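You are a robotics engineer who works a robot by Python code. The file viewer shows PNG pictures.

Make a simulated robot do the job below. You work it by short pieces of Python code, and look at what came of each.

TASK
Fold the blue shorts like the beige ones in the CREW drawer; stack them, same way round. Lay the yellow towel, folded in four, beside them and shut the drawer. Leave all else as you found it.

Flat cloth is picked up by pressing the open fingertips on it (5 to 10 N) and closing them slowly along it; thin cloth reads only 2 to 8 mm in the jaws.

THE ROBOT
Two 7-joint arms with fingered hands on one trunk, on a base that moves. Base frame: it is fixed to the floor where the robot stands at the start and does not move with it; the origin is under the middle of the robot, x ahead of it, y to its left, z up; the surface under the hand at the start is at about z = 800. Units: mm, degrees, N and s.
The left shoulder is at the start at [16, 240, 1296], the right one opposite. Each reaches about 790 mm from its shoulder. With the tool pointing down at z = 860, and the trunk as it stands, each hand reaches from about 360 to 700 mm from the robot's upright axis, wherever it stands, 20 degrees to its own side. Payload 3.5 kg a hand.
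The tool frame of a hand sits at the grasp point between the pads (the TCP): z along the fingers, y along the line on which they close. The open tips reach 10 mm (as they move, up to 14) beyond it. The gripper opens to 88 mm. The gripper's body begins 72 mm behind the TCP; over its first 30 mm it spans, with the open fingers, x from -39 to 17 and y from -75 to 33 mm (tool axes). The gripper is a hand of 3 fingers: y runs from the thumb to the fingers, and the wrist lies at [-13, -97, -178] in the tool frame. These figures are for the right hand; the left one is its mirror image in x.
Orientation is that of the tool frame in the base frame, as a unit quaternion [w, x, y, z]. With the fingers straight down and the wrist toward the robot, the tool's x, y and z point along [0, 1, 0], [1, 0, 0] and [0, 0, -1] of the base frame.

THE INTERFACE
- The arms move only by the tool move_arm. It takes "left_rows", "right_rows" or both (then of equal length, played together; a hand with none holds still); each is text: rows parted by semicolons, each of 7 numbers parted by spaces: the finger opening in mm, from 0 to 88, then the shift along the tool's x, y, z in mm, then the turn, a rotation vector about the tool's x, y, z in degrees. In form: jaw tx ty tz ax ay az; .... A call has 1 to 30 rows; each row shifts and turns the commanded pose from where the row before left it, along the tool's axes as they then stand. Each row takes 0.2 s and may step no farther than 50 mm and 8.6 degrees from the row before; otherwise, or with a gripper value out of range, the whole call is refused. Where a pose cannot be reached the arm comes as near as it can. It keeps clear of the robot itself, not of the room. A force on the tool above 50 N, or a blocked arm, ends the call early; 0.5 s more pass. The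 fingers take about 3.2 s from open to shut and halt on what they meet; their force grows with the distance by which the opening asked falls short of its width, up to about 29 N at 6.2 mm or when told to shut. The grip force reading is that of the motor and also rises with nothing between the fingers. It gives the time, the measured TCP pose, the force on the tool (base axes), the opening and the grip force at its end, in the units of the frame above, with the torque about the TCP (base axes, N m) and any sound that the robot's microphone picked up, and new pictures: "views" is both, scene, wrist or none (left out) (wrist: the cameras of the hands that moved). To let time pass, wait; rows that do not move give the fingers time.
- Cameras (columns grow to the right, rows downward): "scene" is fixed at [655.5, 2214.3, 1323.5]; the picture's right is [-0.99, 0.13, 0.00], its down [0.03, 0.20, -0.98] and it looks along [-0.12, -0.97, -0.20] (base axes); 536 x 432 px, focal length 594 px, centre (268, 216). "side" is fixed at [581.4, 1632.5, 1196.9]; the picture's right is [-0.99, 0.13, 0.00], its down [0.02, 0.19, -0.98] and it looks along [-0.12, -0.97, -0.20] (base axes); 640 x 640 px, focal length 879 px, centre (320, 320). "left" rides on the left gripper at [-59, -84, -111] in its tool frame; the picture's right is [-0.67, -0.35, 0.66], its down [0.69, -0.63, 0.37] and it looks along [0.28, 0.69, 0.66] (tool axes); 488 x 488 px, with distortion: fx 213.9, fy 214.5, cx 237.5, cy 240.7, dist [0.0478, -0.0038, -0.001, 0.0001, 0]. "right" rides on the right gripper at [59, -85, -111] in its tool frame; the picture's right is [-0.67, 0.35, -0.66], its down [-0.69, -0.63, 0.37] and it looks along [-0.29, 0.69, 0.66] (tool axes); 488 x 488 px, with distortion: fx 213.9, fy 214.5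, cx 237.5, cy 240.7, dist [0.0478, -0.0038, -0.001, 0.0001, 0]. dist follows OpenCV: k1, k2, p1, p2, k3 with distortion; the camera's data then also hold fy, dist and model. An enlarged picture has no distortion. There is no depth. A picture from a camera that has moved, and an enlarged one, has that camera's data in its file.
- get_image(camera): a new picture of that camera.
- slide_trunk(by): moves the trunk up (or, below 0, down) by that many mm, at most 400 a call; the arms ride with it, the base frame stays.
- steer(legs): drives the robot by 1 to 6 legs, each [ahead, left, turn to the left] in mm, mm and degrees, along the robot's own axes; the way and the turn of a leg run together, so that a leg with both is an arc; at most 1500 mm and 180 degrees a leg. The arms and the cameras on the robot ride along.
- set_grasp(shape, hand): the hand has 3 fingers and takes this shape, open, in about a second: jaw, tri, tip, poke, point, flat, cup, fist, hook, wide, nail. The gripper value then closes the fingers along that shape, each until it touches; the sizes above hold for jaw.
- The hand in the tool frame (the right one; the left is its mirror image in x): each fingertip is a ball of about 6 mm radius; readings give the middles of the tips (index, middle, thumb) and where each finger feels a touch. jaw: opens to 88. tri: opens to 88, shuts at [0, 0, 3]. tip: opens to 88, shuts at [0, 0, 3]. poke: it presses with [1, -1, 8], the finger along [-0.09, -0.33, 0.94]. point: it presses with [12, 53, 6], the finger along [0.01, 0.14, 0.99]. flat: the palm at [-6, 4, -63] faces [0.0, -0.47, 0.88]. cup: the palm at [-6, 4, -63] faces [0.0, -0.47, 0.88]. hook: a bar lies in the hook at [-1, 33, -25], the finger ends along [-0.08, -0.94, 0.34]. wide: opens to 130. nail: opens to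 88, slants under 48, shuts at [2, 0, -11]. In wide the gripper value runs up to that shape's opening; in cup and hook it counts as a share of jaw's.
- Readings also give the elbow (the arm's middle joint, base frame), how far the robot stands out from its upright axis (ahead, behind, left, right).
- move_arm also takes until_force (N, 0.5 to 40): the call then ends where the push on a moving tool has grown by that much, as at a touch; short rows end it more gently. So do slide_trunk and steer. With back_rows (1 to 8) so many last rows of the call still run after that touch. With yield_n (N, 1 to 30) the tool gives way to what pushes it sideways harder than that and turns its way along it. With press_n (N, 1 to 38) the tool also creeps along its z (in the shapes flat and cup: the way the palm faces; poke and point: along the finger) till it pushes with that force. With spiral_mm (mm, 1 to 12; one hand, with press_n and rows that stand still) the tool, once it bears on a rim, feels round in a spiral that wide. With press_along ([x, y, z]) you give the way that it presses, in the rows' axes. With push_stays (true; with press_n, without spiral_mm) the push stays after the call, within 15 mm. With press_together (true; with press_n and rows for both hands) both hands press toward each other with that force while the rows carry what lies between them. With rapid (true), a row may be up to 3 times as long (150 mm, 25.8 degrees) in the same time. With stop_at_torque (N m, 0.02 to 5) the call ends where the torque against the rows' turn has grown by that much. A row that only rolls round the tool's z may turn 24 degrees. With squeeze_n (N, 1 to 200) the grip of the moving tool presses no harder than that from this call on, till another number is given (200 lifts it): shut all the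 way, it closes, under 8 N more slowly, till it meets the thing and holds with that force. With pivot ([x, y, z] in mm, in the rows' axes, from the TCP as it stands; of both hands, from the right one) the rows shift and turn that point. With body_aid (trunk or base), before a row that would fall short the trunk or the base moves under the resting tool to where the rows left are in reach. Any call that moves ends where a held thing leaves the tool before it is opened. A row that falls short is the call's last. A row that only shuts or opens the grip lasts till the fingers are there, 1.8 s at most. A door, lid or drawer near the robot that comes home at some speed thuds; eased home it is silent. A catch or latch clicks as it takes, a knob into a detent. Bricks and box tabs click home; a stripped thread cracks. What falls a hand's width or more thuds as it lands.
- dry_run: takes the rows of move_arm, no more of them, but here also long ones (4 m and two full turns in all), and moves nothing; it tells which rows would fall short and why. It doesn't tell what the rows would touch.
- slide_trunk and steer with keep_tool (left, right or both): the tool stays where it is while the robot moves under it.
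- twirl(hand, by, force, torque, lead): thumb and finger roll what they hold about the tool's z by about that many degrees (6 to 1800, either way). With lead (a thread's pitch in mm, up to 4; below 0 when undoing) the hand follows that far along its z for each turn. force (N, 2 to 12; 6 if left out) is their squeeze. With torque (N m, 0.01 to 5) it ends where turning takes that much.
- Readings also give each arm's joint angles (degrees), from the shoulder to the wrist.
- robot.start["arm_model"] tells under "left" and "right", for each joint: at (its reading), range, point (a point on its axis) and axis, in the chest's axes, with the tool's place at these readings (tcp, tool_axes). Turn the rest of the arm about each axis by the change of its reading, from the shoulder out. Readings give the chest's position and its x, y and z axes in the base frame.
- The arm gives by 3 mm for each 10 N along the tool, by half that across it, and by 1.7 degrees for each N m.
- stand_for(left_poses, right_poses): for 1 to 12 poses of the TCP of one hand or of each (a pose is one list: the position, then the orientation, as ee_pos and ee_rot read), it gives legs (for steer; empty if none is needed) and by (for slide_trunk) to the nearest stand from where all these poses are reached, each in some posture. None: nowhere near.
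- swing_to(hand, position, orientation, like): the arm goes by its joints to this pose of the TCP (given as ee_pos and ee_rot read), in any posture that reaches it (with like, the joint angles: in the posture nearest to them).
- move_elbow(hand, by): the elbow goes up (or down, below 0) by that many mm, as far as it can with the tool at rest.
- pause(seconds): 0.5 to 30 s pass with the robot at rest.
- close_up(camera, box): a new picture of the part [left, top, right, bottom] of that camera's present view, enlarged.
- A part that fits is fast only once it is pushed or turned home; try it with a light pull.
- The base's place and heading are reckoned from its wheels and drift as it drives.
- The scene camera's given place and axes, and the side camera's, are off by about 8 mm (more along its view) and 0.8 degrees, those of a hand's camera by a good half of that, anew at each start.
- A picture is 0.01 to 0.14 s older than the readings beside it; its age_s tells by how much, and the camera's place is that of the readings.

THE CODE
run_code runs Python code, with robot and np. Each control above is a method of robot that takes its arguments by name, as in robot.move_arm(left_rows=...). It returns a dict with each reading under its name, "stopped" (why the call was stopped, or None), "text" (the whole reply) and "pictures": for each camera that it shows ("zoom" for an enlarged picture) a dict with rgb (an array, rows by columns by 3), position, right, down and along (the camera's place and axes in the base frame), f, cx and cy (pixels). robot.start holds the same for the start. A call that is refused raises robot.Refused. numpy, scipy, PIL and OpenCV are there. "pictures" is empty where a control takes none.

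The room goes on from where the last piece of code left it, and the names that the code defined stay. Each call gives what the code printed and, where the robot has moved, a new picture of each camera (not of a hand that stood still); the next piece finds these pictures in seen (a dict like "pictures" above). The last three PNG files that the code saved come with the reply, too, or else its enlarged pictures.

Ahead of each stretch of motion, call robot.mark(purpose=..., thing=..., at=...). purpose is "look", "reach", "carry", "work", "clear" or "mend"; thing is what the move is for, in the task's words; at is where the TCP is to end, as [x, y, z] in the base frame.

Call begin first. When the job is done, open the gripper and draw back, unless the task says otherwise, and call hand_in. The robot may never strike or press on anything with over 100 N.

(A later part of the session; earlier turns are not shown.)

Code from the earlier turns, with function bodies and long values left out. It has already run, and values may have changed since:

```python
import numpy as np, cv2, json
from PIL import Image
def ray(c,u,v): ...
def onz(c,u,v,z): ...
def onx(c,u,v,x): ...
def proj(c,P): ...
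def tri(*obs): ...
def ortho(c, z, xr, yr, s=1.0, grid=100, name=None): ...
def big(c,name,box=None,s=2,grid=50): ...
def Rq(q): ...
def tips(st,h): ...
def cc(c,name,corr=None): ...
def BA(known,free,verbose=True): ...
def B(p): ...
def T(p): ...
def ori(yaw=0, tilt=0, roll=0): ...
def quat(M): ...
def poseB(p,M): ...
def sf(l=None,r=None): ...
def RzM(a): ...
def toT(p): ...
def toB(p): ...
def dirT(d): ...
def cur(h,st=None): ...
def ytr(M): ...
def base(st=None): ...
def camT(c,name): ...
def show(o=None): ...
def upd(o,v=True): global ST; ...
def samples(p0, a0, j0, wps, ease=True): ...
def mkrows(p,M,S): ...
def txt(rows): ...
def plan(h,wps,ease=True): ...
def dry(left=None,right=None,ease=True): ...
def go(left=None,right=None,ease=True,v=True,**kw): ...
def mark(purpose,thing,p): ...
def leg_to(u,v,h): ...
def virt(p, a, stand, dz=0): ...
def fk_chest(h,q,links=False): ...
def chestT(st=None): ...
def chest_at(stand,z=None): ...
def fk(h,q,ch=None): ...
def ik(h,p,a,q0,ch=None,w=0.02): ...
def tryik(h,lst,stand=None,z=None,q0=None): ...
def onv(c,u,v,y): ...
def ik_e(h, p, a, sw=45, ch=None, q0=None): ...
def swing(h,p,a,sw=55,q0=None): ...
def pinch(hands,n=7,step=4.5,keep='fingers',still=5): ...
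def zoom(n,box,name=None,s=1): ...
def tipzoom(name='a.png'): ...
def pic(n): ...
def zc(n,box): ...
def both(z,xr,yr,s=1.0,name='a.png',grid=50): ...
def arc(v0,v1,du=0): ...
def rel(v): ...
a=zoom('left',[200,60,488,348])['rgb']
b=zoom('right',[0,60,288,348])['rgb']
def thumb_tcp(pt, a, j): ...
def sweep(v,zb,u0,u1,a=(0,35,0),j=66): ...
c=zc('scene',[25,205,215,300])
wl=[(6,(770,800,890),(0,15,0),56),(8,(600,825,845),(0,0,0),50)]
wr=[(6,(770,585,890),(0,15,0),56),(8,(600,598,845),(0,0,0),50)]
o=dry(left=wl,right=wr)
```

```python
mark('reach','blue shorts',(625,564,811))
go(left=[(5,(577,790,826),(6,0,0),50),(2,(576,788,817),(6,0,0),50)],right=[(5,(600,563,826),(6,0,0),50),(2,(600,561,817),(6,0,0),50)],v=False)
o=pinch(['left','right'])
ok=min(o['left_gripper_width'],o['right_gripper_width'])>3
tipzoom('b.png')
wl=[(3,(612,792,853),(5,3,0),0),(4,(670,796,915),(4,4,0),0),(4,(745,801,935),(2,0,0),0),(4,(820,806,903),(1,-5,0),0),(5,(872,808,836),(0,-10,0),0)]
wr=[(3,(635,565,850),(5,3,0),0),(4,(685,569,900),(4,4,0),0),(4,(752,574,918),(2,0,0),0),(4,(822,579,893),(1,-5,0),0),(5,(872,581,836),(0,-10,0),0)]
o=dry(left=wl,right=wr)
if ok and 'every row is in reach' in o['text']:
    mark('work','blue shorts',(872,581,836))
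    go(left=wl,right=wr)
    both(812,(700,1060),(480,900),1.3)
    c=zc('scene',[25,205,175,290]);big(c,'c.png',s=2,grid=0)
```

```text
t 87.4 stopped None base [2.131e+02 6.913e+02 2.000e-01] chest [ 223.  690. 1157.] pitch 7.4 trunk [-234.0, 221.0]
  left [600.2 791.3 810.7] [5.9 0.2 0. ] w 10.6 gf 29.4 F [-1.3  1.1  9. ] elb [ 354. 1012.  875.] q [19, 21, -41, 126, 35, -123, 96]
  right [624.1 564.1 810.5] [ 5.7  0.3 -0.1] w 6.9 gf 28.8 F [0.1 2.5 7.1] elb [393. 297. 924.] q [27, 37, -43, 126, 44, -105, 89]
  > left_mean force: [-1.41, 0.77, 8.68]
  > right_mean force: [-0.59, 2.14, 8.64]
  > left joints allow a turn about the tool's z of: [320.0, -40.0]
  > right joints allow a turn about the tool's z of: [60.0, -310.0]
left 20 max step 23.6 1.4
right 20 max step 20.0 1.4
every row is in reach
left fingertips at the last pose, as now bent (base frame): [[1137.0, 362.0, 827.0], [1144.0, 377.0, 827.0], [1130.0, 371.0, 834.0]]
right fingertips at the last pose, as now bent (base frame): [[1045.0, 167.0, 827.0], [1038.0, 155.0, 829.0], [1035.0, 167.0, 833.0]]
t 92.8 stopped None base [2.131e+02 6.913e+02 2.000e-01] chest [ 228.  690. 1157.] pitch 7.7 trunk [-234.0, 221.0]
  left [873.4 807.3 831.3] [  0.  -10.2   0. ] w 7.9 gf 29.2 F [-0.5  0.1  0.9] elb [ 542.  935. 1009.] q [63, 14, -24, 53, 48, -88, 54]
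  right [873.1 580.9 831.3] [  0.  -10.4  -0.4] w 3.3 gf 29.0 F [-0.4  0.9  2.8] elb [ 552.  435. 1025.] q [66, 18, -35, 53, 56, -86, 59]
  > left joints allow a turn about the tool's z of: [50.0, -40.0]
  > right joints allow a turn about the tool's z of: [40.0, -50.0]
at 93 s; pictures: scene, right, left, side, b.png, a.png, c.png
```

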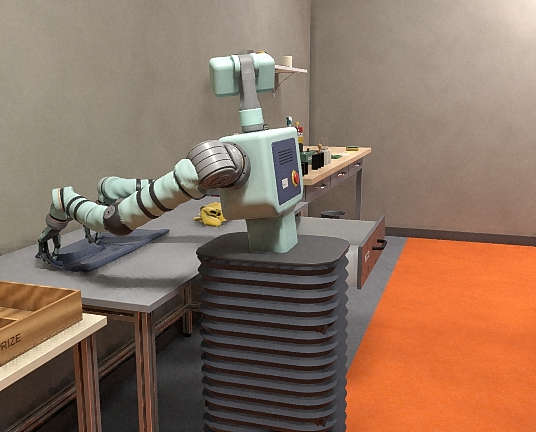

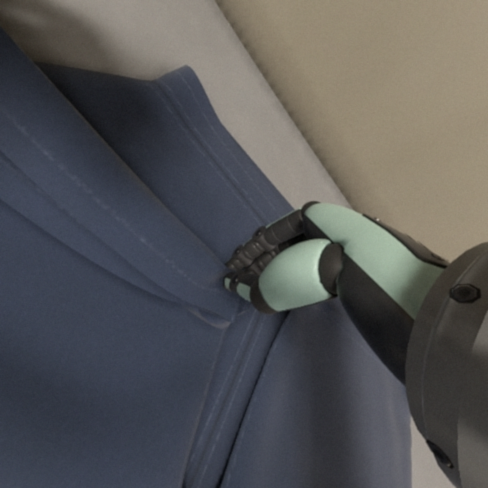

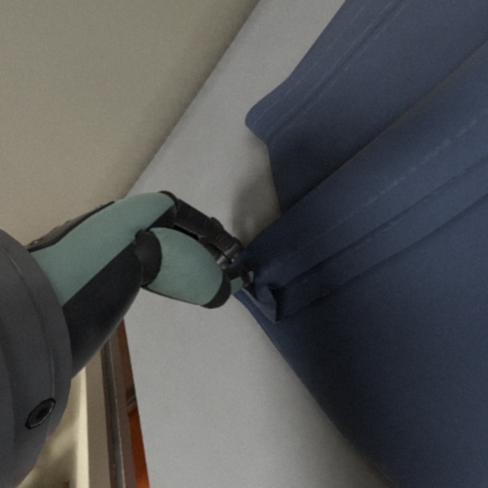

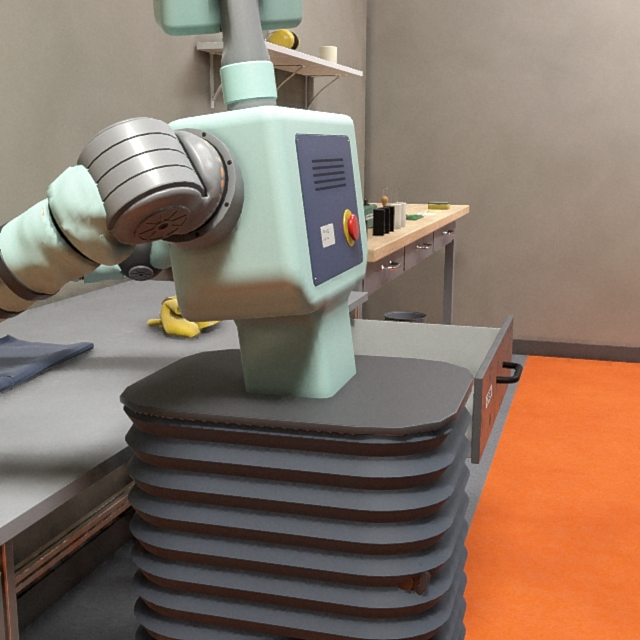

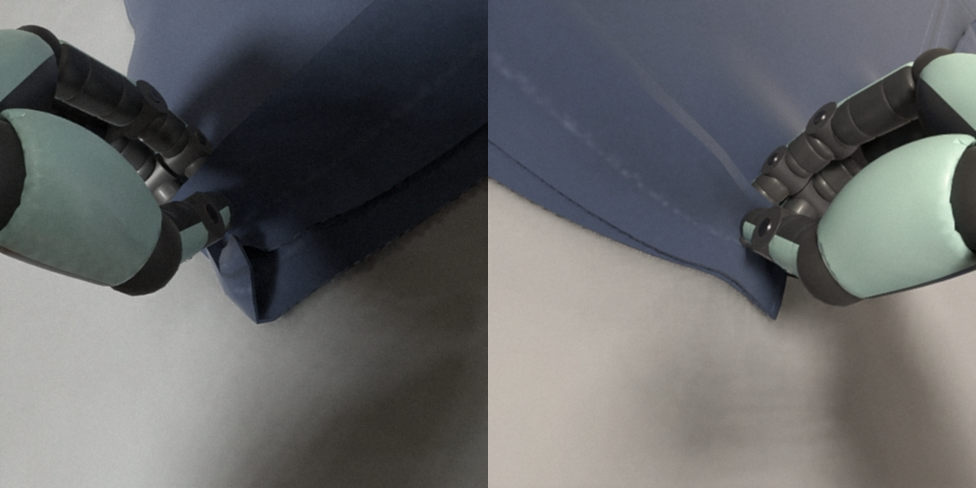

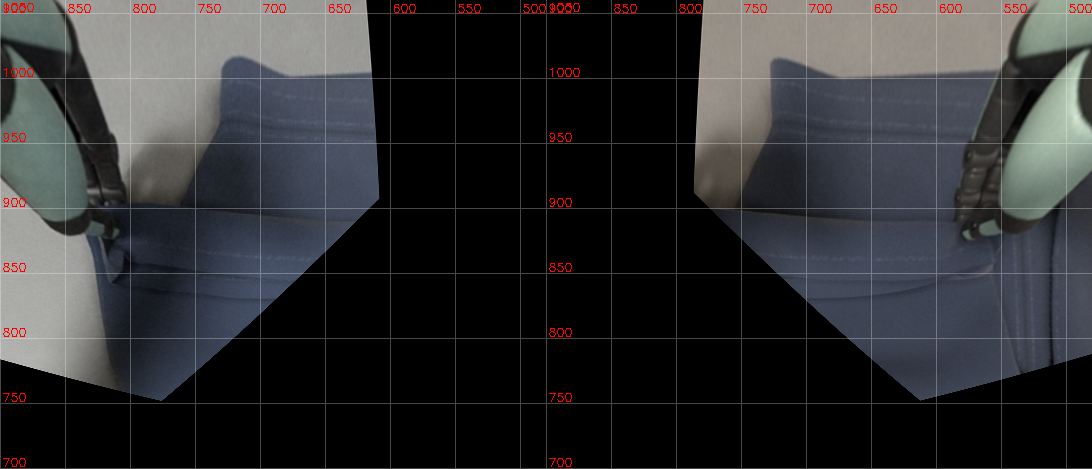

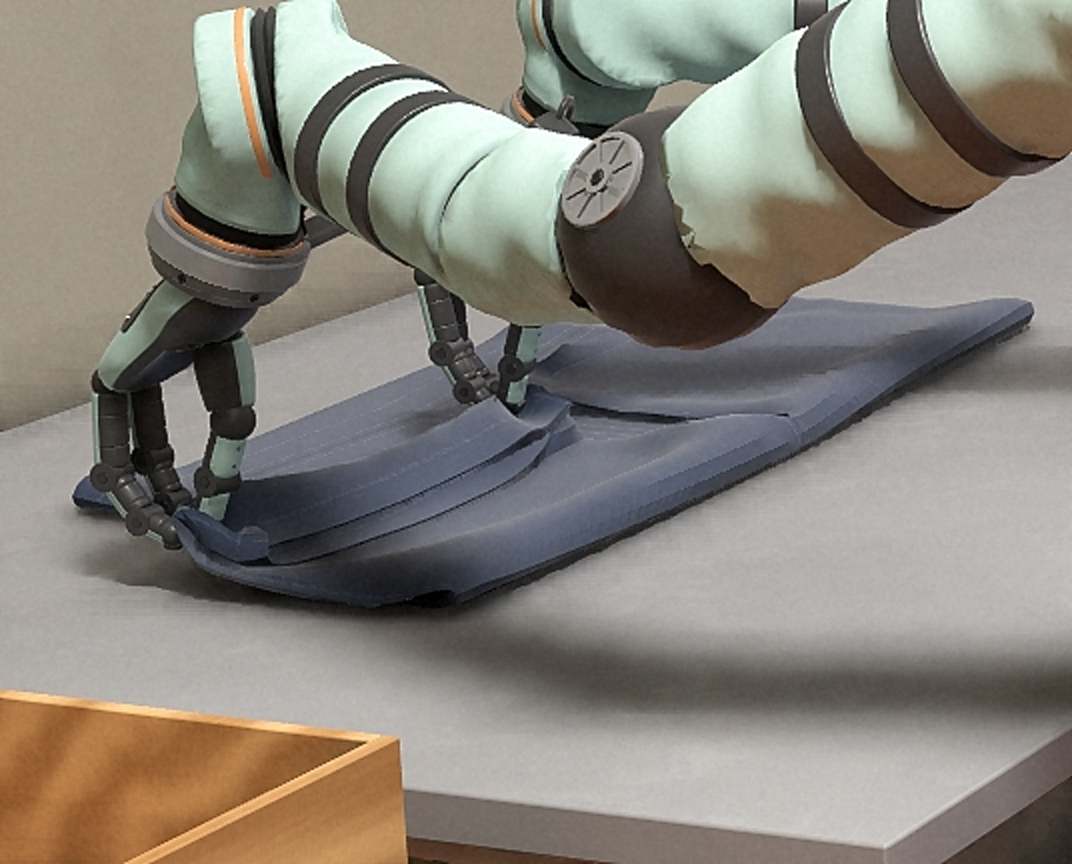

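```python
def relsweep(v0,v,zb,u1=930):
    a=(0,35,0)
    return [(4,(872,v0,832),(0,0,0),28),(5,thumb_tcp((818,(v+v0)/2,830),(0,24,0),66),(0,24,0),66),(3,thumb_tcp((808,v,zb+8),a,66),a,66),(2,thumb_tcp((820,v,zb+6),a,66),a,66),(10,thumb_tcp((u1,v,zb+6),a,66),a,66),(4,thumb_tcp((u1-5,v,zb+60),a,66),a,66)]
wl=relsweep(807,796,807.5);wr=relsweep(581,610,808.5)
o=dry(left=wl,right=wr)
if 'every row is in reach' in o['text']:
    mark('work','blue shorts',wr[4][1])
    go(left=wl,right=wr)
    both(812,(700,1060),(480,900),1.3)
    c=zc('scene',[25,205,185,290]);big(c,'c.png',s=2,grid=0);ortho(c,808,(650,1100),(150,950),1.3,50,'b.png')
```

```text
left 28 max step 18.4 5.3
right 28 max step 18.4 5.3
every row is in reach
left fingertips at the last pose, as now bent (base frame): [[1209.0, 318.0, 897.0], [1214.0, 333.0, 896.0], [1200.0, 327.0, 894.0]]
right fingertips at the last pose, as now bent (base frame): [[1133.0, 160.0, 896.0], [1125.0, 147.0, 896.0], [1123.0, 160.0, 893.0]]
t 98.8 stopped None base [2.131e+02 6.913e+02 2.000e-01] chest [ 228.  690. 1157.] pitch 7.7 trunk [-234.0, 221.0]
  left [955.9 796.2 892.7] [ 0.2 34.6 -0.2] w 65.0 gf 0.1 F [0.1 1.2 0.3] elb [527. 961. 988.] q [58, 18, -36, 62, -1, -49, 74]
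  right [955.5 609.6 892.8] [ 0.  34.9  0.2] w 67.3 gf 0.0 F [-0.3  1.5 -2.1] elb [ 541.  424. 1006.] q [62, 20, -46, 60, 1, -51, 85]
  > left joints allow a turn about the tool's z of: [50.0, -60.0]
  > right joints allow a turn about the tool's z of: [60.0, -80.0]
at 99 s; pictures: scene, right, left, side, a.png, c.png, b.png
```

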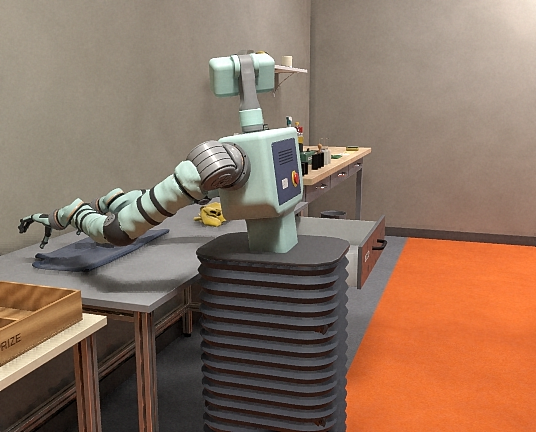

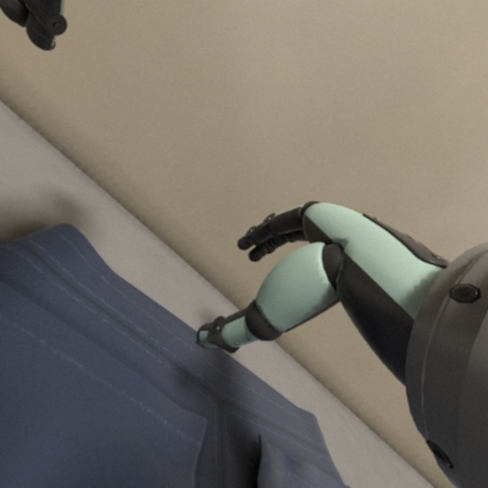

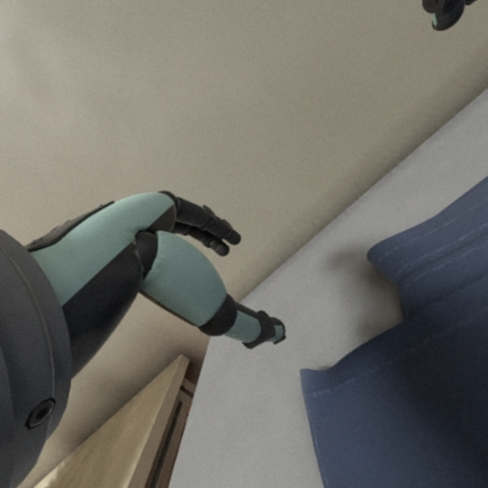

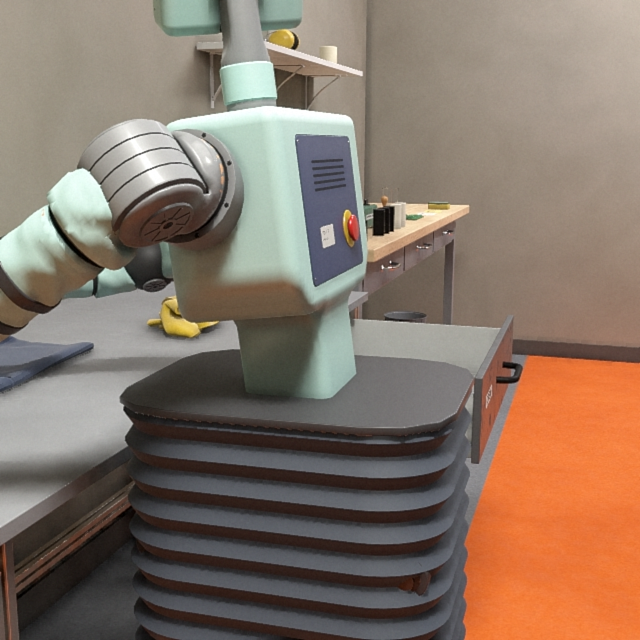

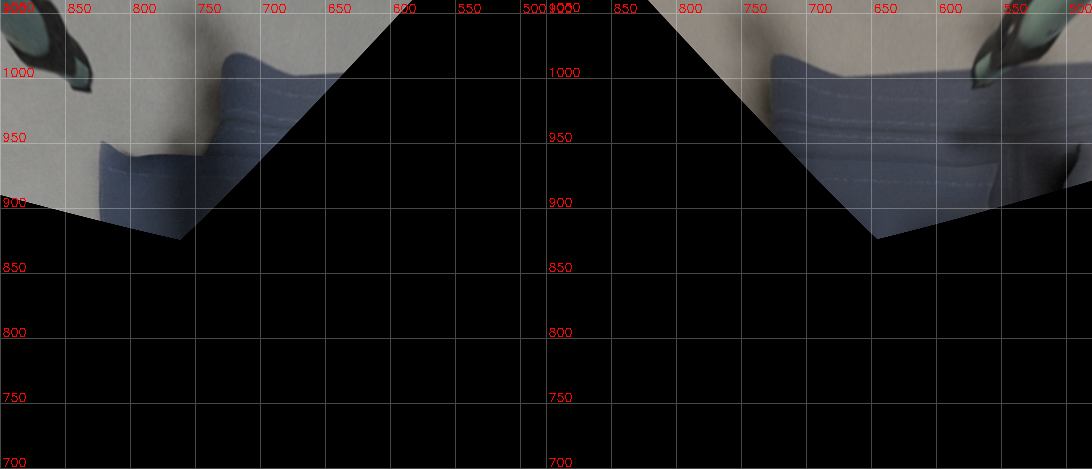

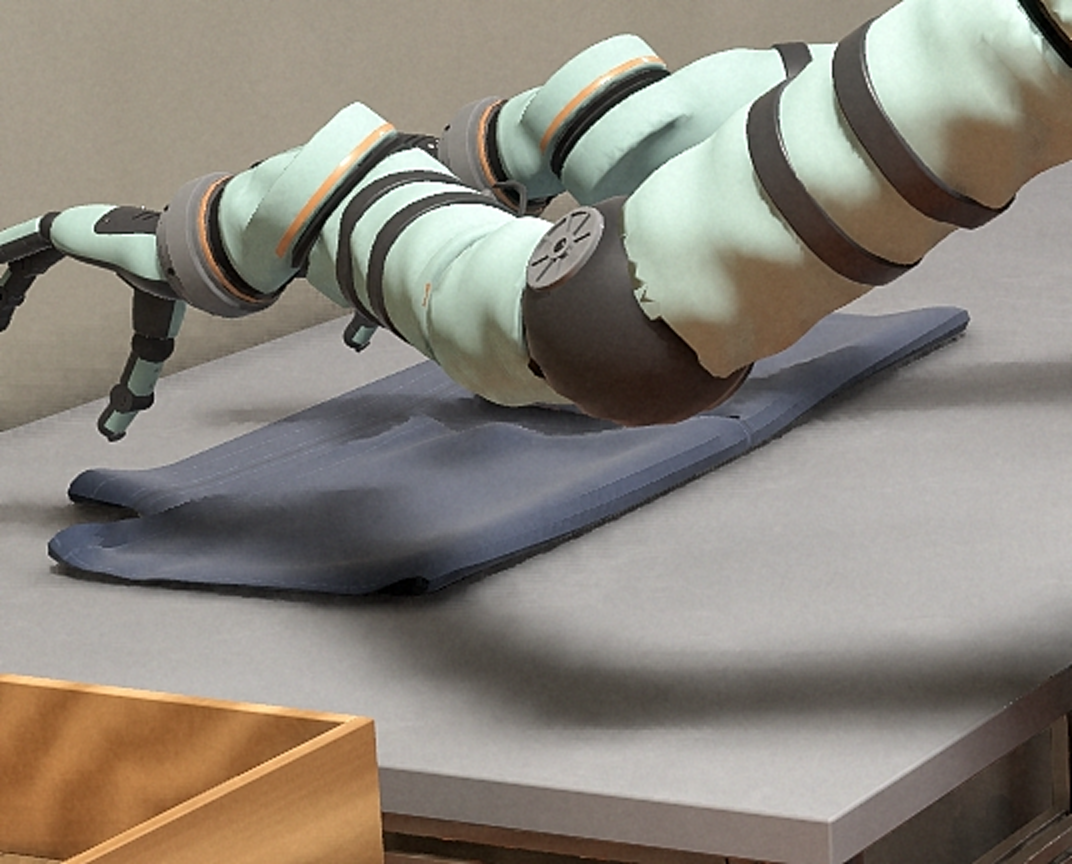

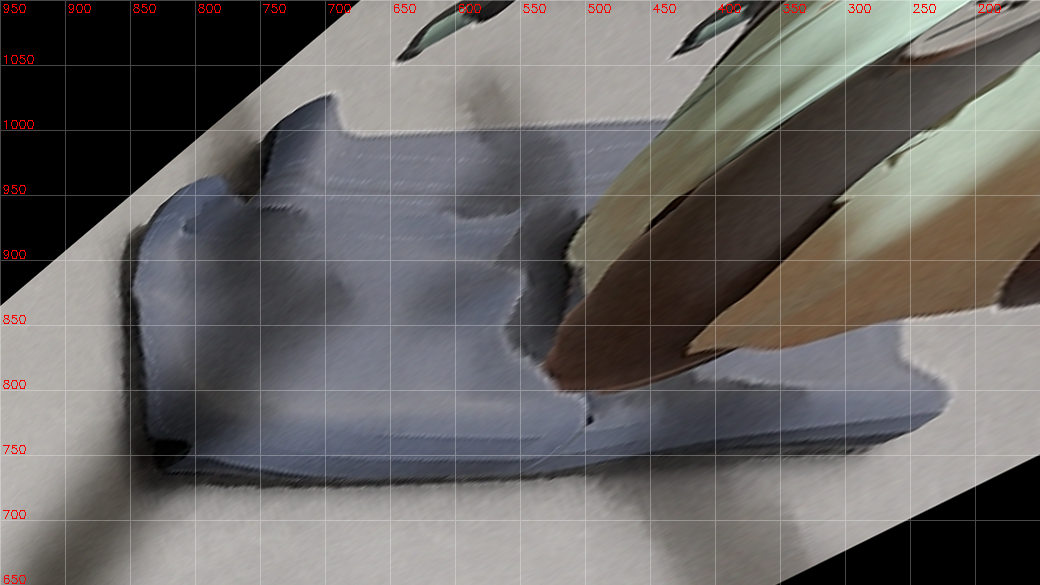

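```python
mark('reach','blue shorts',(760,350,812))
o=upd(robot.steer(legs=[leg_to(200,510,0)]))
wl=[(10,(745,700,868),(0,0,0),48)];wr=[(10,(760,350,868),(0,0,0),48)]
o=dry(left=wl,right=wr)
if 'every row is in reach' in o['text']:
    go(left=wl,right=wr)
    a=ortho(pic('left'),810,(650,1060),(180,900),1.3,50);b=ortho(pic('right'),810,(650,1060),(180,900),1.3,50)
    Image.fromarray(np.vstack([a,b])).save('a.png')
    c=zc('scene',[25,205,185,290]);big(c,'c.png',s=2,grid=0)
```

```text
t 100.1 stopped None base [200.6 513.8   0. ] chest [ 215.  507. 1157.] pitch 7.7 trunk [-233.0, 221.0]
  left [942.6 616.6 892.7] [-0.1 34.7  0.2] w 65.0 gf 0.1 F [ 0.3 -0.4  2.5] elb [514. 787. 987.] q [58, 19, -36, 62, -1, -48, 74]
  right [942.2 430.1 892.4] [-0.3 35.   0.7] w 67.3 gf 0.0 F [ 1.2 -0.2 -0.9] elb [ 529.  251. 1006.] q [62, 20, -46, 60, 1, -52, 85]
left 10 max step 28.4 4.6
right 10 max step 26.4 4.6
every row is in reach
left fingertips at the last pose, as now bent (base frame): [[1003.0, 311.0, 864.0], [1009.0, 323.0, 864.0], [934.0, 348.0, 865.0]]
right fingertips at the last pose, as now bent (base frame): [[876.0, -5.0, 865.0], [870.0, -18.0, 865.0], [802.0, 23.0, 866.0]]
t 103.2 stopped None base [200.6 513.8   0. ] chest [ 214.  516. 1157.] pitch 7.6 trunk [-233.0, 221.0]
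  left [745.  703.4 866.9] [-0.2  0.1 -0.3] w 48.5 gf 0.0 F [-0.3 -0.8 -0.6] elb [434. 881. 940.] q [37, 31, -22, 106, 54, -105, 70]
  right [759.8 354.1 869.3] [ 0.1  0.2 -0.4] w 46.9 gf 0.1 F [0.8 0.9 0.1] elb [467. 142. 976.] q [45, 37, -34, 102, 56, -101, 79]
  > left joints allow a turn about the tool's z of: [290.0, -100.0]
  > right joints allow a turn about the tool's z of: [100.0, -150.0]
at 103 s; pictures: scene, right, left, side, a.png, c.png
```

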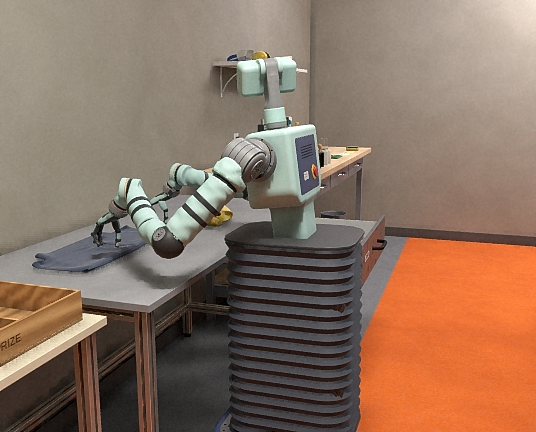

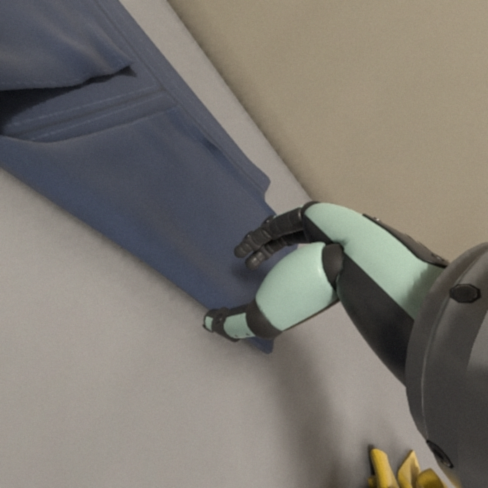

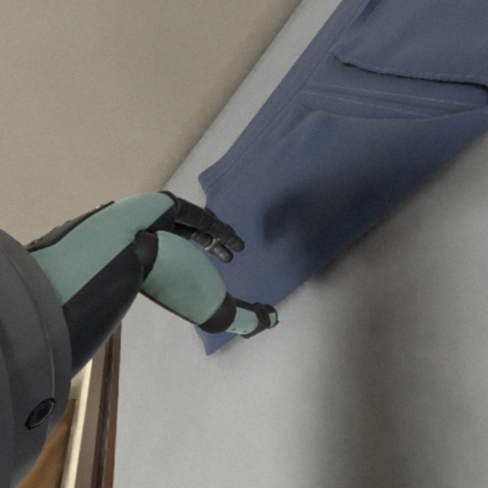

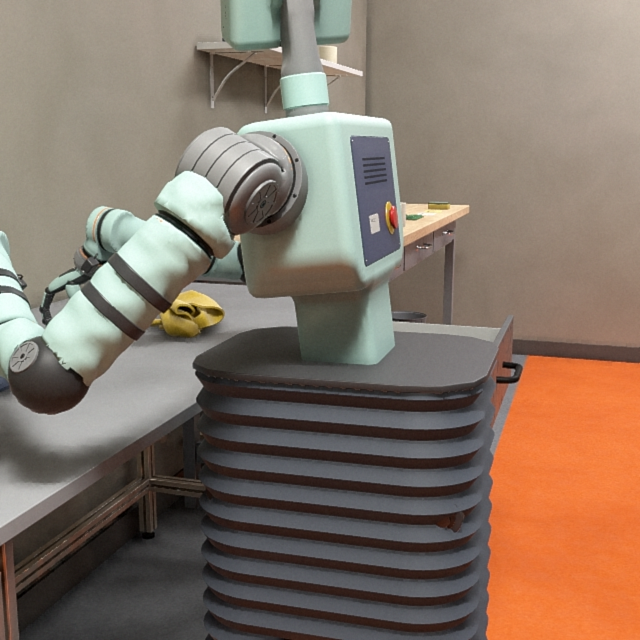

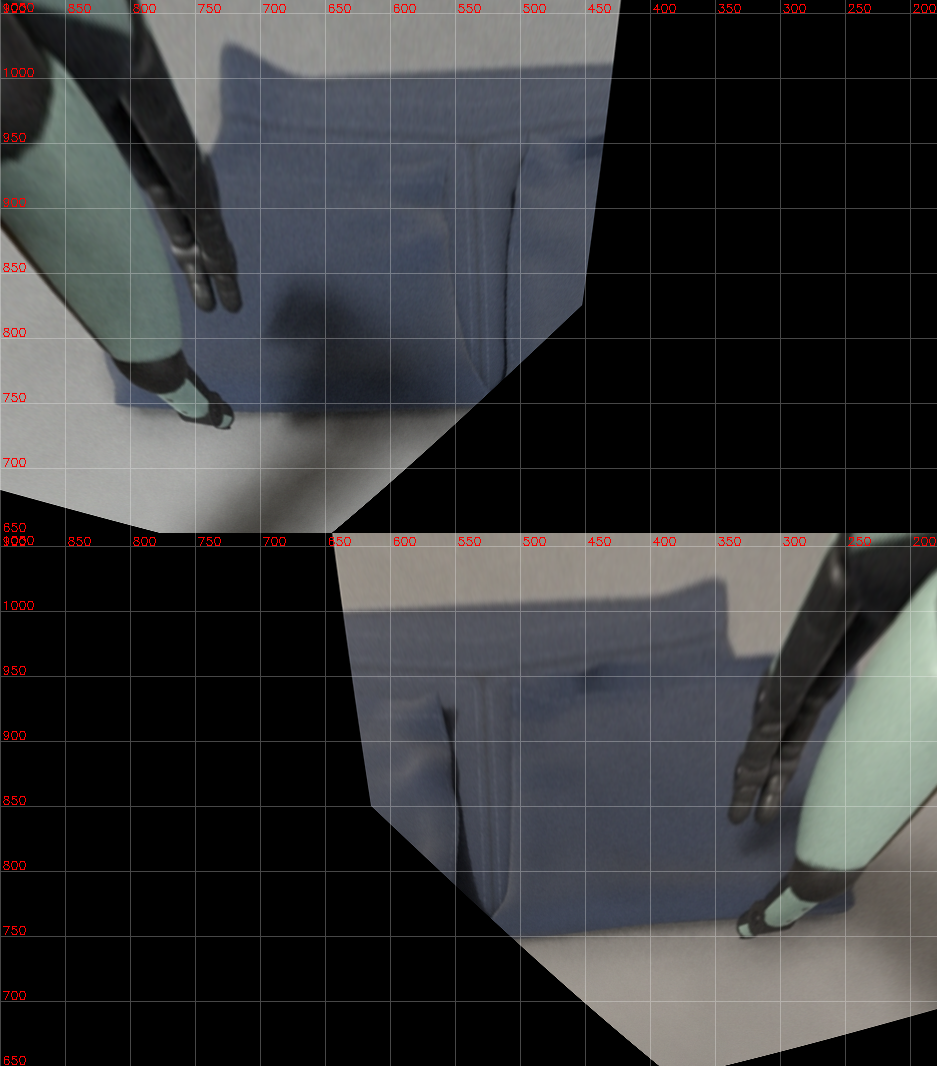

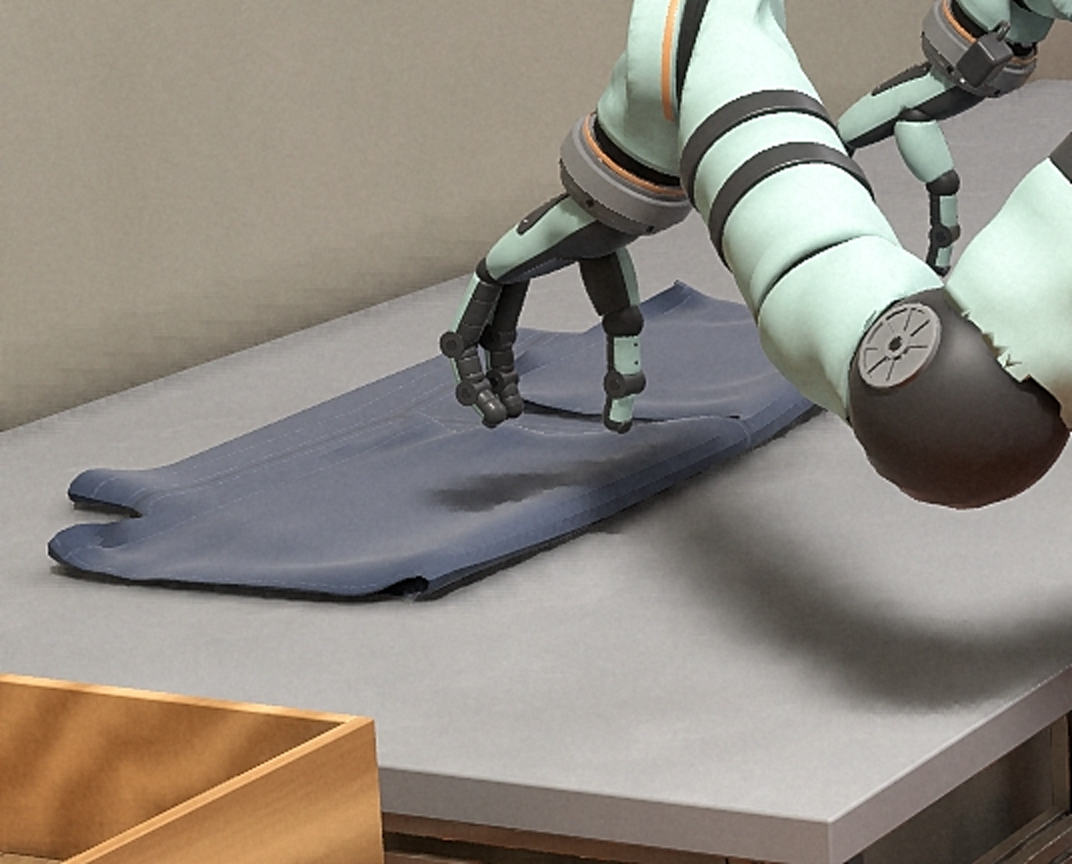

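```python
mark('reach','blue shorts',(805,352,816))
go(left=[(5,(786,700,822),(2,0,0),36)],right=[(5,(805,352,822),(2,0,0),36)],v=False)
mark('work','blue shorts',(770,352,814))
rl=[[36,0,0,0,0,0,0]]*4+[[36,0,-6,0,0,0,0]]*5
rr=[[36,0,0,0,0,0,0]]*4+[[36,0,-7,0,0,0,0]]*5
o=upd(robot.move_arm(left_rows=txt(rl),right_rows=txt(rr),press_n=5))
a=ortho(pic('left'),810,(650,1060),(180,900),1.3,50);b=ortho(pic('right'),810,(650,1060),(180,900),1.3,50)
Image.fromarray(np.vstack([a,b])).save('a.png')
c=zc('scene',[25,205,185,290]);big(c,'c.png',s=2,grid=0)
```

```text
t 107.0 stopped None base [200.6 513.8   0. ] chest [ 214.  515. 1157.] pitch 7.6 trunk [-233.0, 221.0]
  left [756.6 699.6 814.4] [ 2.2 -0.1 -0.1] w 35.0 gf 0.0 F [ 1.5 -0.1  4.5] elb [427. 868. 929.] q [36, 29, -26, 98, 44, -94, 68]
  right [770.2 350.3 814.6] [1.8 0.1 0.1] w 34.0 gf 0.0 F [3.2 0.7 3.7] elb [456. 146. 962.] q [43, 35, -37, 94, 49, -87, 71]
  > left joints allow a turn about the tool's z of: [140.0, -110.0]
  > right joints allow a turn about the tool's z of: [110.0, -120.0]
at 107 s; pictures: scene, right, left, side, a.png, c.png
```

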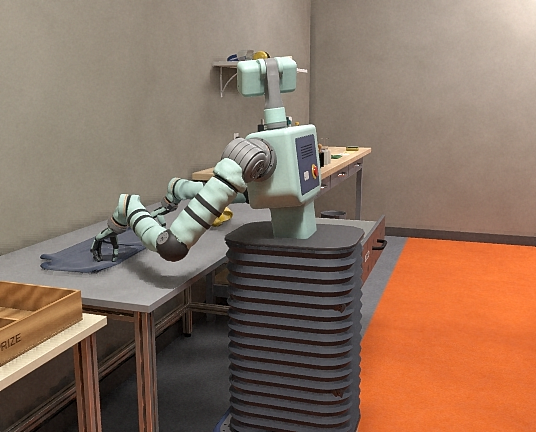

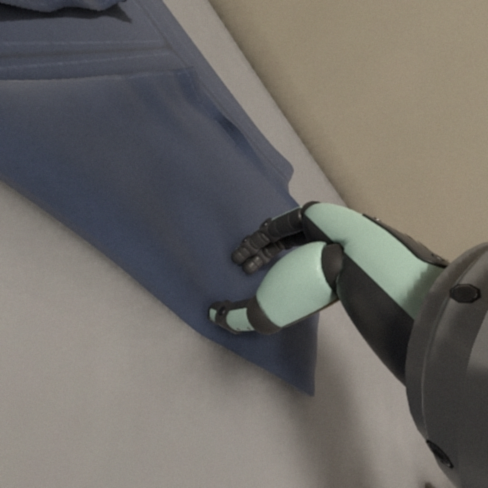

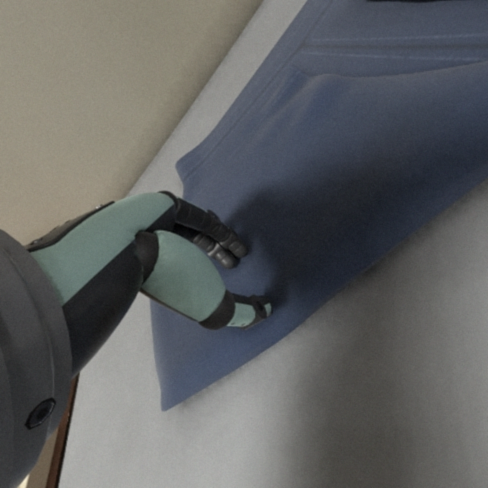

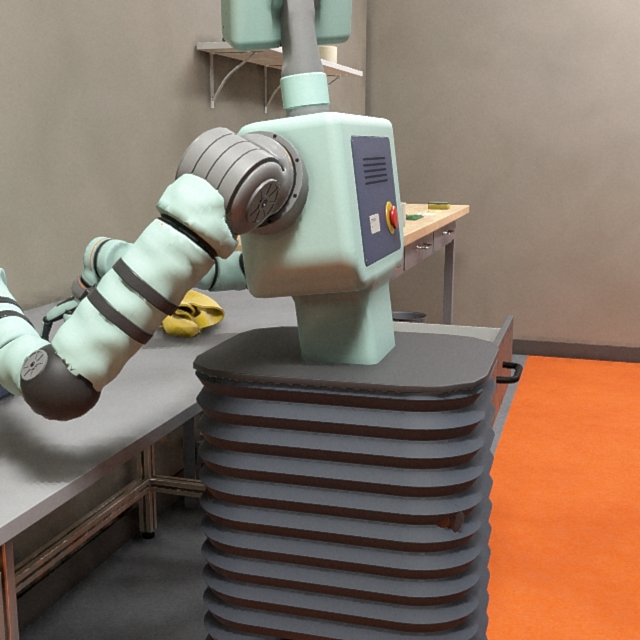

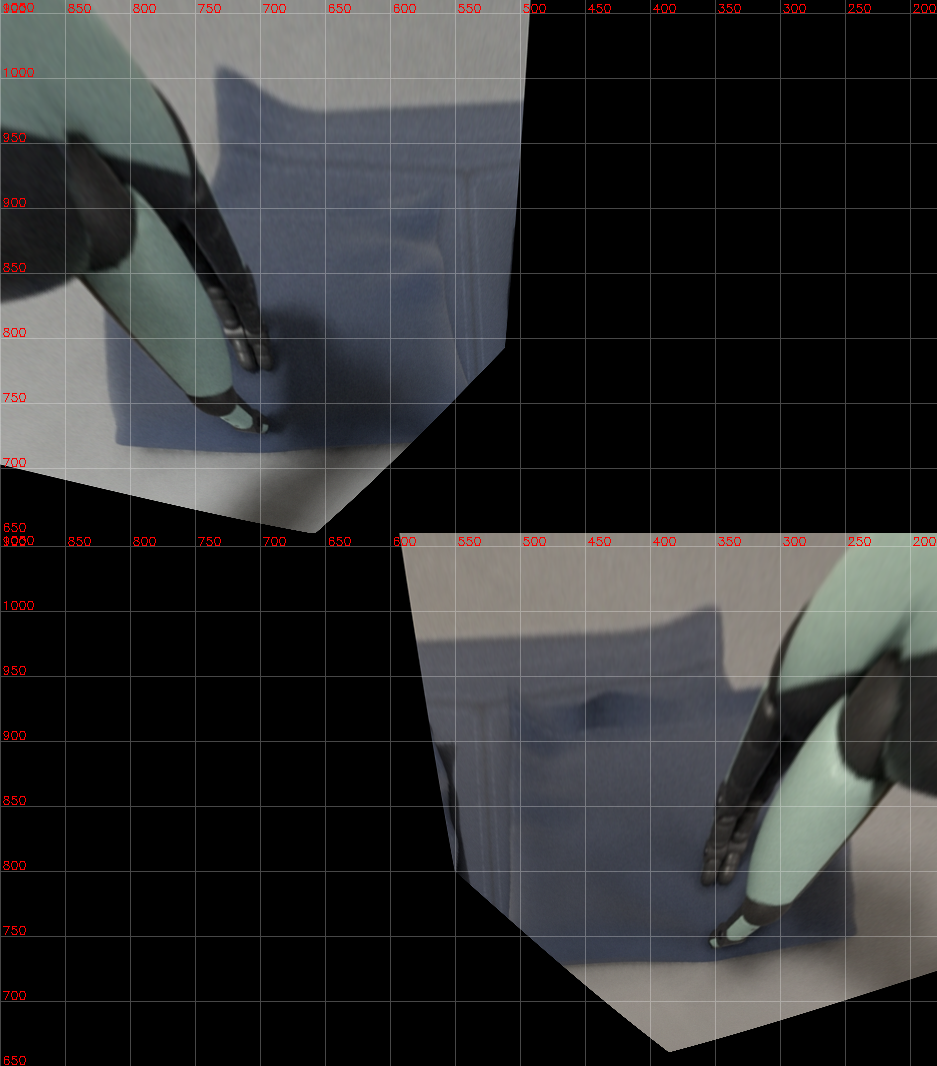

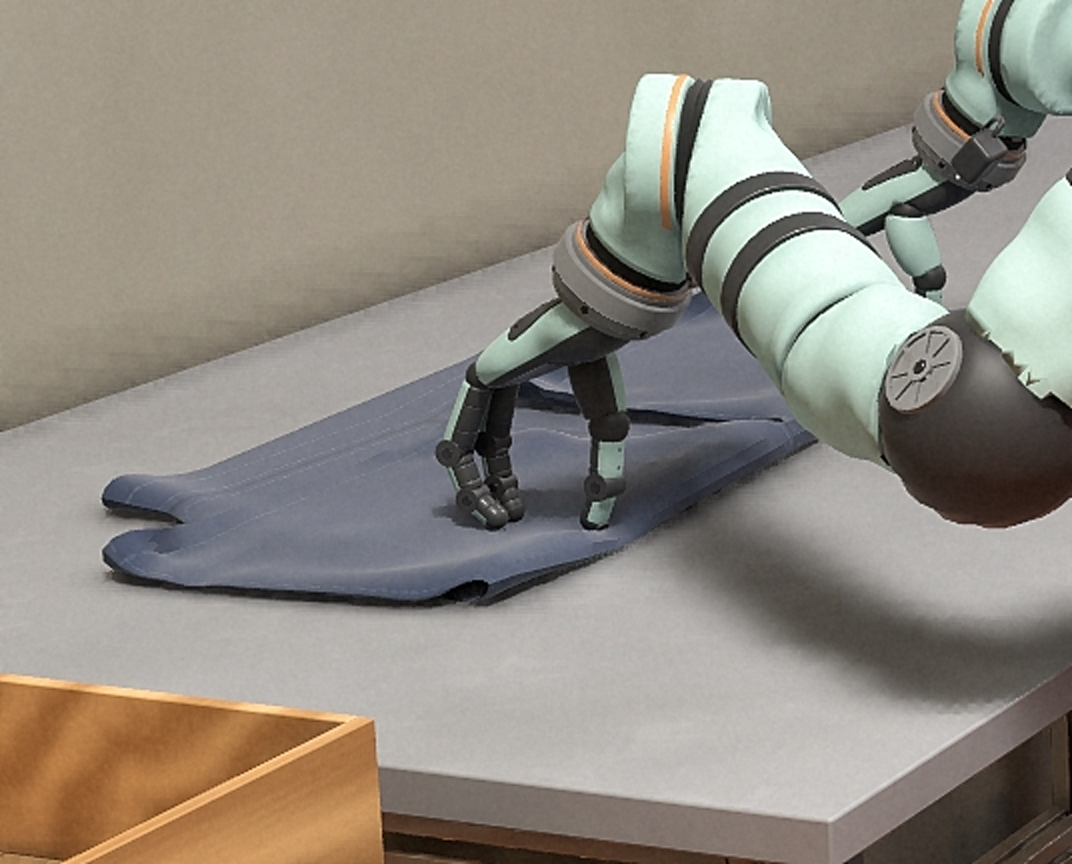

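```python
def vw(stand,w): return [(n,*virt(p,a,stand),j) for n,p,a,j in w]
for stand in [(100,520,0),(60,520,0),(100,580,0)]:
    wl=[(3,(560,715,870),(-45,0,0),56),(3,(570,708,812),(-90,0,0),56),(1,(570,680,812),(-90,0,0),0),(2,(570,640,910),(-90,0,0),0),(2,(570,528,955),(-90,0,0),0),(2,(570,425,910),(-90,0,0),0),(2,(570,392,840),(-90,-5,0),0),(3,thumb_tcp((570,520,822),(-90,35,0),66),(-90,35,0),66),(4,thumb_tcp((570,290,820),(-90,35,0),66),(-90,35,0),66)]
    wr=[(3,(450,530,870),(45,0,0),56),(3,(447,768,812),(90,0,0),56),(1,(447,740,812),(90,0,0),0),(2,(447,680,950),(90,0,0),0),(2,(447,528,1005),(90,0,0),0),(2,(447,380,945),(90,0,0),0),(2,(447,332,840),(90,5,0),0),(3,(447,370,835),(90,-20,0),66),(4,(447,230,835),(90,-20,0),66)]
    print(stand);dry(left=vw(stand,wl),right=vw(stand,wr))
    tryik('right',[(p,a) for n,p,a,j in wr[1:]],stand=stand)
    tryik('left',[(p,a) for n,p,a,j in wl[1:]],stand=stand)
```

```text
(100, 520, 0)
left 22 max step 78.0 19.3
right 22 max step 120.1 18.4
every row is in reach
left fingertips at the last pose, as now bent (base frame): [[701.0, -65.0, 852.0], [714.0, -71.0, 853.0], [722.0, -31.0, 826.0]]
right fingertips at the last pose, as now bent (base frame): [[595.0, -3.0, 824.0], [608.0, -9.0, 822.0], [582.0, -46.0, 840.0]]
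right [447, 768, 812] (90, 0, 0) err 0 0 q [51, -14, -49, 71, 62, -82, 1] elb [345.0, 411.0, 947.0] wr [460.0, 671.0, 990.0]
right [447, 740, 812] (90, 0, 0) err 0 0 q [48, -10, -49, 79, 64, -86, 3] elb [344.0, 386.0, 933.0] wr [460.0, 643.0, 990.0]
right [447, 680, 950] (90, 0, 0) err 0 0 q [61, 4, -45, 102, 88, -105, 28] elb [413.0, 338.0, 985.0] wr [460.0, 583.0, 1128.0]
right [447, 528, 1005] (90, 0, 0) err 0 0 q [60, 30, -35, 125, 112, -109, 33] elb [423.0, 199.0, 1018.0] wr [460.0, 431.0, 1183.0]
right [447, 380, 945] (90, 0, 0) err 0 0 q [32, 45, -15, 131, 121, -113, 11] elb [308.0, 94.0, 970.0] wr [460.0, 283.0, 1123.0]
right [447, 332, 840] (90, 5, 0) err 0 0 q [12, 36, -6, 121, 113, -112, -17] elb [212.0, 113.0, 910.0] wr [460.0, 220.0, 1009.0]
right [447, 370, 835] (90, -20, 0) err 0 0 q [28, 36, -29, 124, 102, -126, 14] elb [294.0, 131.0, 929.0] wr [460.0, 340.0, 1035.0]
right [447, 230, 835] (90, -20, 0) err 0 0 q [13, 47, -6, 122, 111, -127, -8] elb [218.0, 71.0, 947.0] wr [460.0, 200.0, 1035.0]
left [570, 708, 812] (-90, 0, 0) err 0 0 q [34, 37, -20, 91, 108, -103, -29] elb [321.0, 916.0, 946.0] wr [583.0, 805.0, 990.0]
left [570, 680, 812] (-90, 0, 0) err 0 0 q [36, 34, -22, 92, 105, -101, -26] elb [328.0, 902.0, 942.0] wr [583.0, 777.0, 990.0]
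left [570, 640, 910] (-90, 0, 0) err 0 0 q [47, 38, -26, 100, 113, -105, -8] elb [373.0, 905.0, 987.0] wr [583.0, 737.0, 1088.0]
left [570, 528, 955] (-90, 0, 0) err 0 0 q [60, 26, -33, 96, 108, -104, 5] elb [424.0, 831.0, 1011.0] wr [583.0, 625.0, 1133.0]
left [570, 425, 910] (-90, 0, 0) err 0 0 q [63, 11, -39, 82, 93, -95, 0] elb [427.0, 747.0, 1000.0] wr [583.0, 522.0, 1088.0]
left [570, 392, 840] (-90, -5, 0) err 0 0 q [63, 3, -44, 67, 84, -88, -7] elb [415.0, 704.0, 992.0] wr [583.0, 473.0, 1026.0]
left [570.0, 489.0, 846.0] (-90, 35, 0) err 0 0 q [35, 10, -17, 82, 107, -84, -44] elb [322.0, 786.0, 898.0] wr [583.0, 670.0, 937.0]
left [570.0, 259.0, 844.0] (-90, 35, 0) err 0 0 q [57, -16, -22, 42, 94, -58, -62] elb [367.0, 626.0, 974.0] wr [583.0, 440.0, 935.0]
(60, 520, 0)
left 22 max step 78.0 19.3
right 22 max step 105.7 18.4
left hand would fall short: row 22 (row 22: the arm would meet the robot's body; short by 14.0 mm and 0.0 degrees; the last pose is in reach with the trunk moved by -150.0 mm; with body_aid the robot looks for a place from which the rows are in reach)
left fingertips at the last pose, as now bent (base frame): [[738.0, -81.0, 852.0], [750.0, -88.0, 853.0], [759.0, -48.0, 826.0]]
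right fingertips at the last pose, as now bent (base frame): [[632.0, -20.0, 824.0], [645.0, -25.0, 822.0], [618.0, -62.0, 840.0]]
right [447, 768, 812] (90, 0, 0) err 0 0 q [54, -17, -41, 61, 63, -81, -8] elb [311.0, 427.0, 962.0] wr [460.0, 671.0, 990.0]
right [447, 740, 812] (90, 0, 0) err 0 0 q [50, -13, -41, 70, 64, -86, -6] elb [309.0, 402.0, 945.0] wr [460.0, 643.0, 990.0]
right [447, 680, 950] (90, 0, 0) err 0 0 q [61, 1, -39, 94, 88, -107, 20] elb [369.0, 351.0, 985.0] wr [460.0, 583.0, 1128.0]
right [447, 528, 1005] (90, 0, 0) err 0 0 q [59, 27, -31, 116, 113, -113, 27] elb [384.0, 213.0, 1012.0] wr [460.0, 431.0, 1183.0]
right [447, 380, 945] (90, 0, 0) err 0 0 q [36, 41, -14, 122, 122, -117, 8] elb [288.0, 113.0, 967.0] wr [460.0, 283.0, 1123.0]
right [447, 332, 840] (90, 5, 0) err 0 0 q [18, 33, -5, 112, 114, -116, -18] elb [206.0, 131.0, 908.0] wr [460.0, 220.0, 1009.0]
right [447, 370, 835] (90, -20, 0) err 0 0 q [32, 33, -27, 116, 102, -128, 10] elb [273.0, 149.0, 929.0] wr [460.0, 340.0, 1035.0]
right [447, 230, 835] (90, -20, 0) err 0 0 q [20, 44, -8, 114, 111, -130, -9] elb [212.0, 86.0, 945.0] wr [460.0, 200.0, 1035.0]
left [570, 708, 812] (-90, 0, 0) err 0 0 q [40, 31, -16, 80, 106, -107, -32] elb [310.0, 885.0, 949.0] wr [583.0, 805.0, 990.0]
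left [570, 680, 812] (-90, 0, 0) err 0 0 q [41, 28, -18, 80, 104, -106, -30] elb [315.0, 872.0, 946.0] wr [583.0, 777.0, 990.0]
left [570, 640, 910] (-90, 0, 0) err 0 0 q [51, 32, -22, 89, 113, -110, -12] elb [352.0, 876.0, 988.0] wr [583.0, 737.0, 1088.0]
left [570, 528, 955] (-90, 0, 0) err 0 0 q [62, 21, -29, 85, 107, -108, -1] elb [392.0, 805.0, 1015.0] wr [583.0, 625.0, 1133.0]
left [570, 425, 910] (-90, 0, 0) err 0 0 q [66, 7, -34, 69, 93, -96, -8] elb [392.0, 723.0, 1013.0] wr [583.0, 522.0, 1088.0]
left [570, 392, 840] (-90, -5, 0) err 0 0 q [68, -1, -38, 53, 84, -87, -17] elb [382.0, 679.0, 1013.0] wr [583.0, 473.0, 1026.0]
left [570.0, 489.0, 846.0] (-90, 35, 0) err 0 0 q [41, 7, -13, 70, 109, -87, -49] elb [313.0, 768.0, 918.0] wr [583.0, 670.0, 937.0]
left [570.0, 259.0, 844.0] (-90, 35, 0) err 4 1 q [75, -18, -15, 11, 111, -57, -83] elb [360.0, 597.0, 1048.0] wr [575.0, 443.0, 937.0]
(100, 580, 0)
left 22 max step 78.0 19.3
right 22 max step 109.4 18.4
left hand would fall short: row 22 (row 22: the arm would meet the robot's body; short by 31.0 mm and 0.0 degrees; the last pose is in reach with the trunk moved by -100.0 mm; with body_aid the robot looks for a place from which the rows are in reach)
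left fingertips at the last pose, as now bent (base frame): [[676.0, -119.0, 852.0], [689.0, -126.0, 853.0], [697.0, -86.0, 826.0]]
right fingertips at the last pose, as now bent (base frame): [[570.0, -58.0, 824.0], [583.0, -63.0, 823.0], [557.0, -100.0, 840.0]]
right [447, 768, 812] (90, 0, 0) err 0 0 q [49, -1, -54, 86, 69, -84, 7] elb [362.0, 407.0, 933.0] wr [460.0, 671.0, 990.0]
right [447, 740, 812] (90, 0, 0) err 0 0 q [47, 3, -53, 92, 71, -86, 7] elb [360.0, 381.0, 926.0] wr [460.0, 643.0, 990.0]
right [447, 680, 950] (90, 0, 0) err 0 0 q [62, 18, -48, 113, 93, -98, 29] elb [428.0, 327.0, 1001.0] wr [460.0, 583.0, 1128.0]
right [447, 528, 1005] (90, 0, 0) err 0 0 q [57, 44, -32, 130, 117, -101, 25] elb [400.0, 189.0, 1040.0] wr [460.0, 431.0, 1183.0]
right [447, 380, 945] (90, 0, 0) err 0 0 q [25, 56, -8, 129, 127, -107, -2] elb [269.0, 107.0, 999.0] wr [460.0, 283.0, 1123.0]
right [447, 332, 840] (90, 5, 0) err 0 0 q [8, 45, -1, 116, 121, -108, -27] elb [195.0, 133.0, 940.0] wr [460.0, 220.0, 1009.0]
right [447, 370, 835] (90, -20, 0) err 0 0 q [23, 46, -23, 125, 104, -120, 4] elb [265.0, 146.0, 951.0] wr [460.0, 340.0, 1035.0]
right [447, 230, 835] (90, -20, 0) err 0 0 q [8, 53, 0, 117, 114, -122, -20] elb [196.0, 106.0, 971.0] wr [460.0, 200.0, 1035.0]
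left [570, 708, 812] (-90, 0, 0) err 0 0 q [38, 32, -26, 92, 102, -99, -24] elb [339.0, 949.0, 942.0] wr [583.0, 805.0, 990.0]
left [570, 680, 812] (-90, 0, 0) err 0 0 q [39, 29, -28, 91, 99, -98, -22] elb [346.0, 932.0, 939.0] wr [583.0, 777.0, 990.0]
left [570, 640, 910] (-90, 0, 0) err 0 0 q [51, 31, -31, 98, 107, -102, -4] elb [394.0, 928.0, 985.0] wr [583.0, 737.0, 1088.0]
left [570, 528, 955] (-90, 0, 0) err 0 0 q [64, 18, -37, 90, 102, -101, 6] elb [436.0, 843.0, 1017.0] wr [583.0, 625.0, 1133.0]
left [570, 425, 910] (-90, 0, 0) err 0 0 q [69, 3, -42, 70, 89, -90, -2] elb [430.0, 756.0, 1019.0] wr [583.0, 522.0, 1088.0]
left [570, 392, 840] (-90, -5, 0) err 0 0 q [71, -7, -45, 51, 83, -81, -12] elb [414.0, 706.0, 1022.0] wr [583.0, 473.0, 1026.0]
left [570.0, 489.0, 846.0] (-90, 35, 0) err 0 0 q [39, 5, -22, 77, 102, -76, -46] elb [336.0, 815.0, 906.0] wr [583.0, 670.0, 937.0]
left [570.0, 259.0, 844.0] (-90, 35, 0) err 8 2 q [79, -21, -67, 13, 162, -42, -89] elb [379.0, 631.0, 1048.0] wr [569.0, 446.0, 939.0]
at 107 s; pictures: scene, side
```

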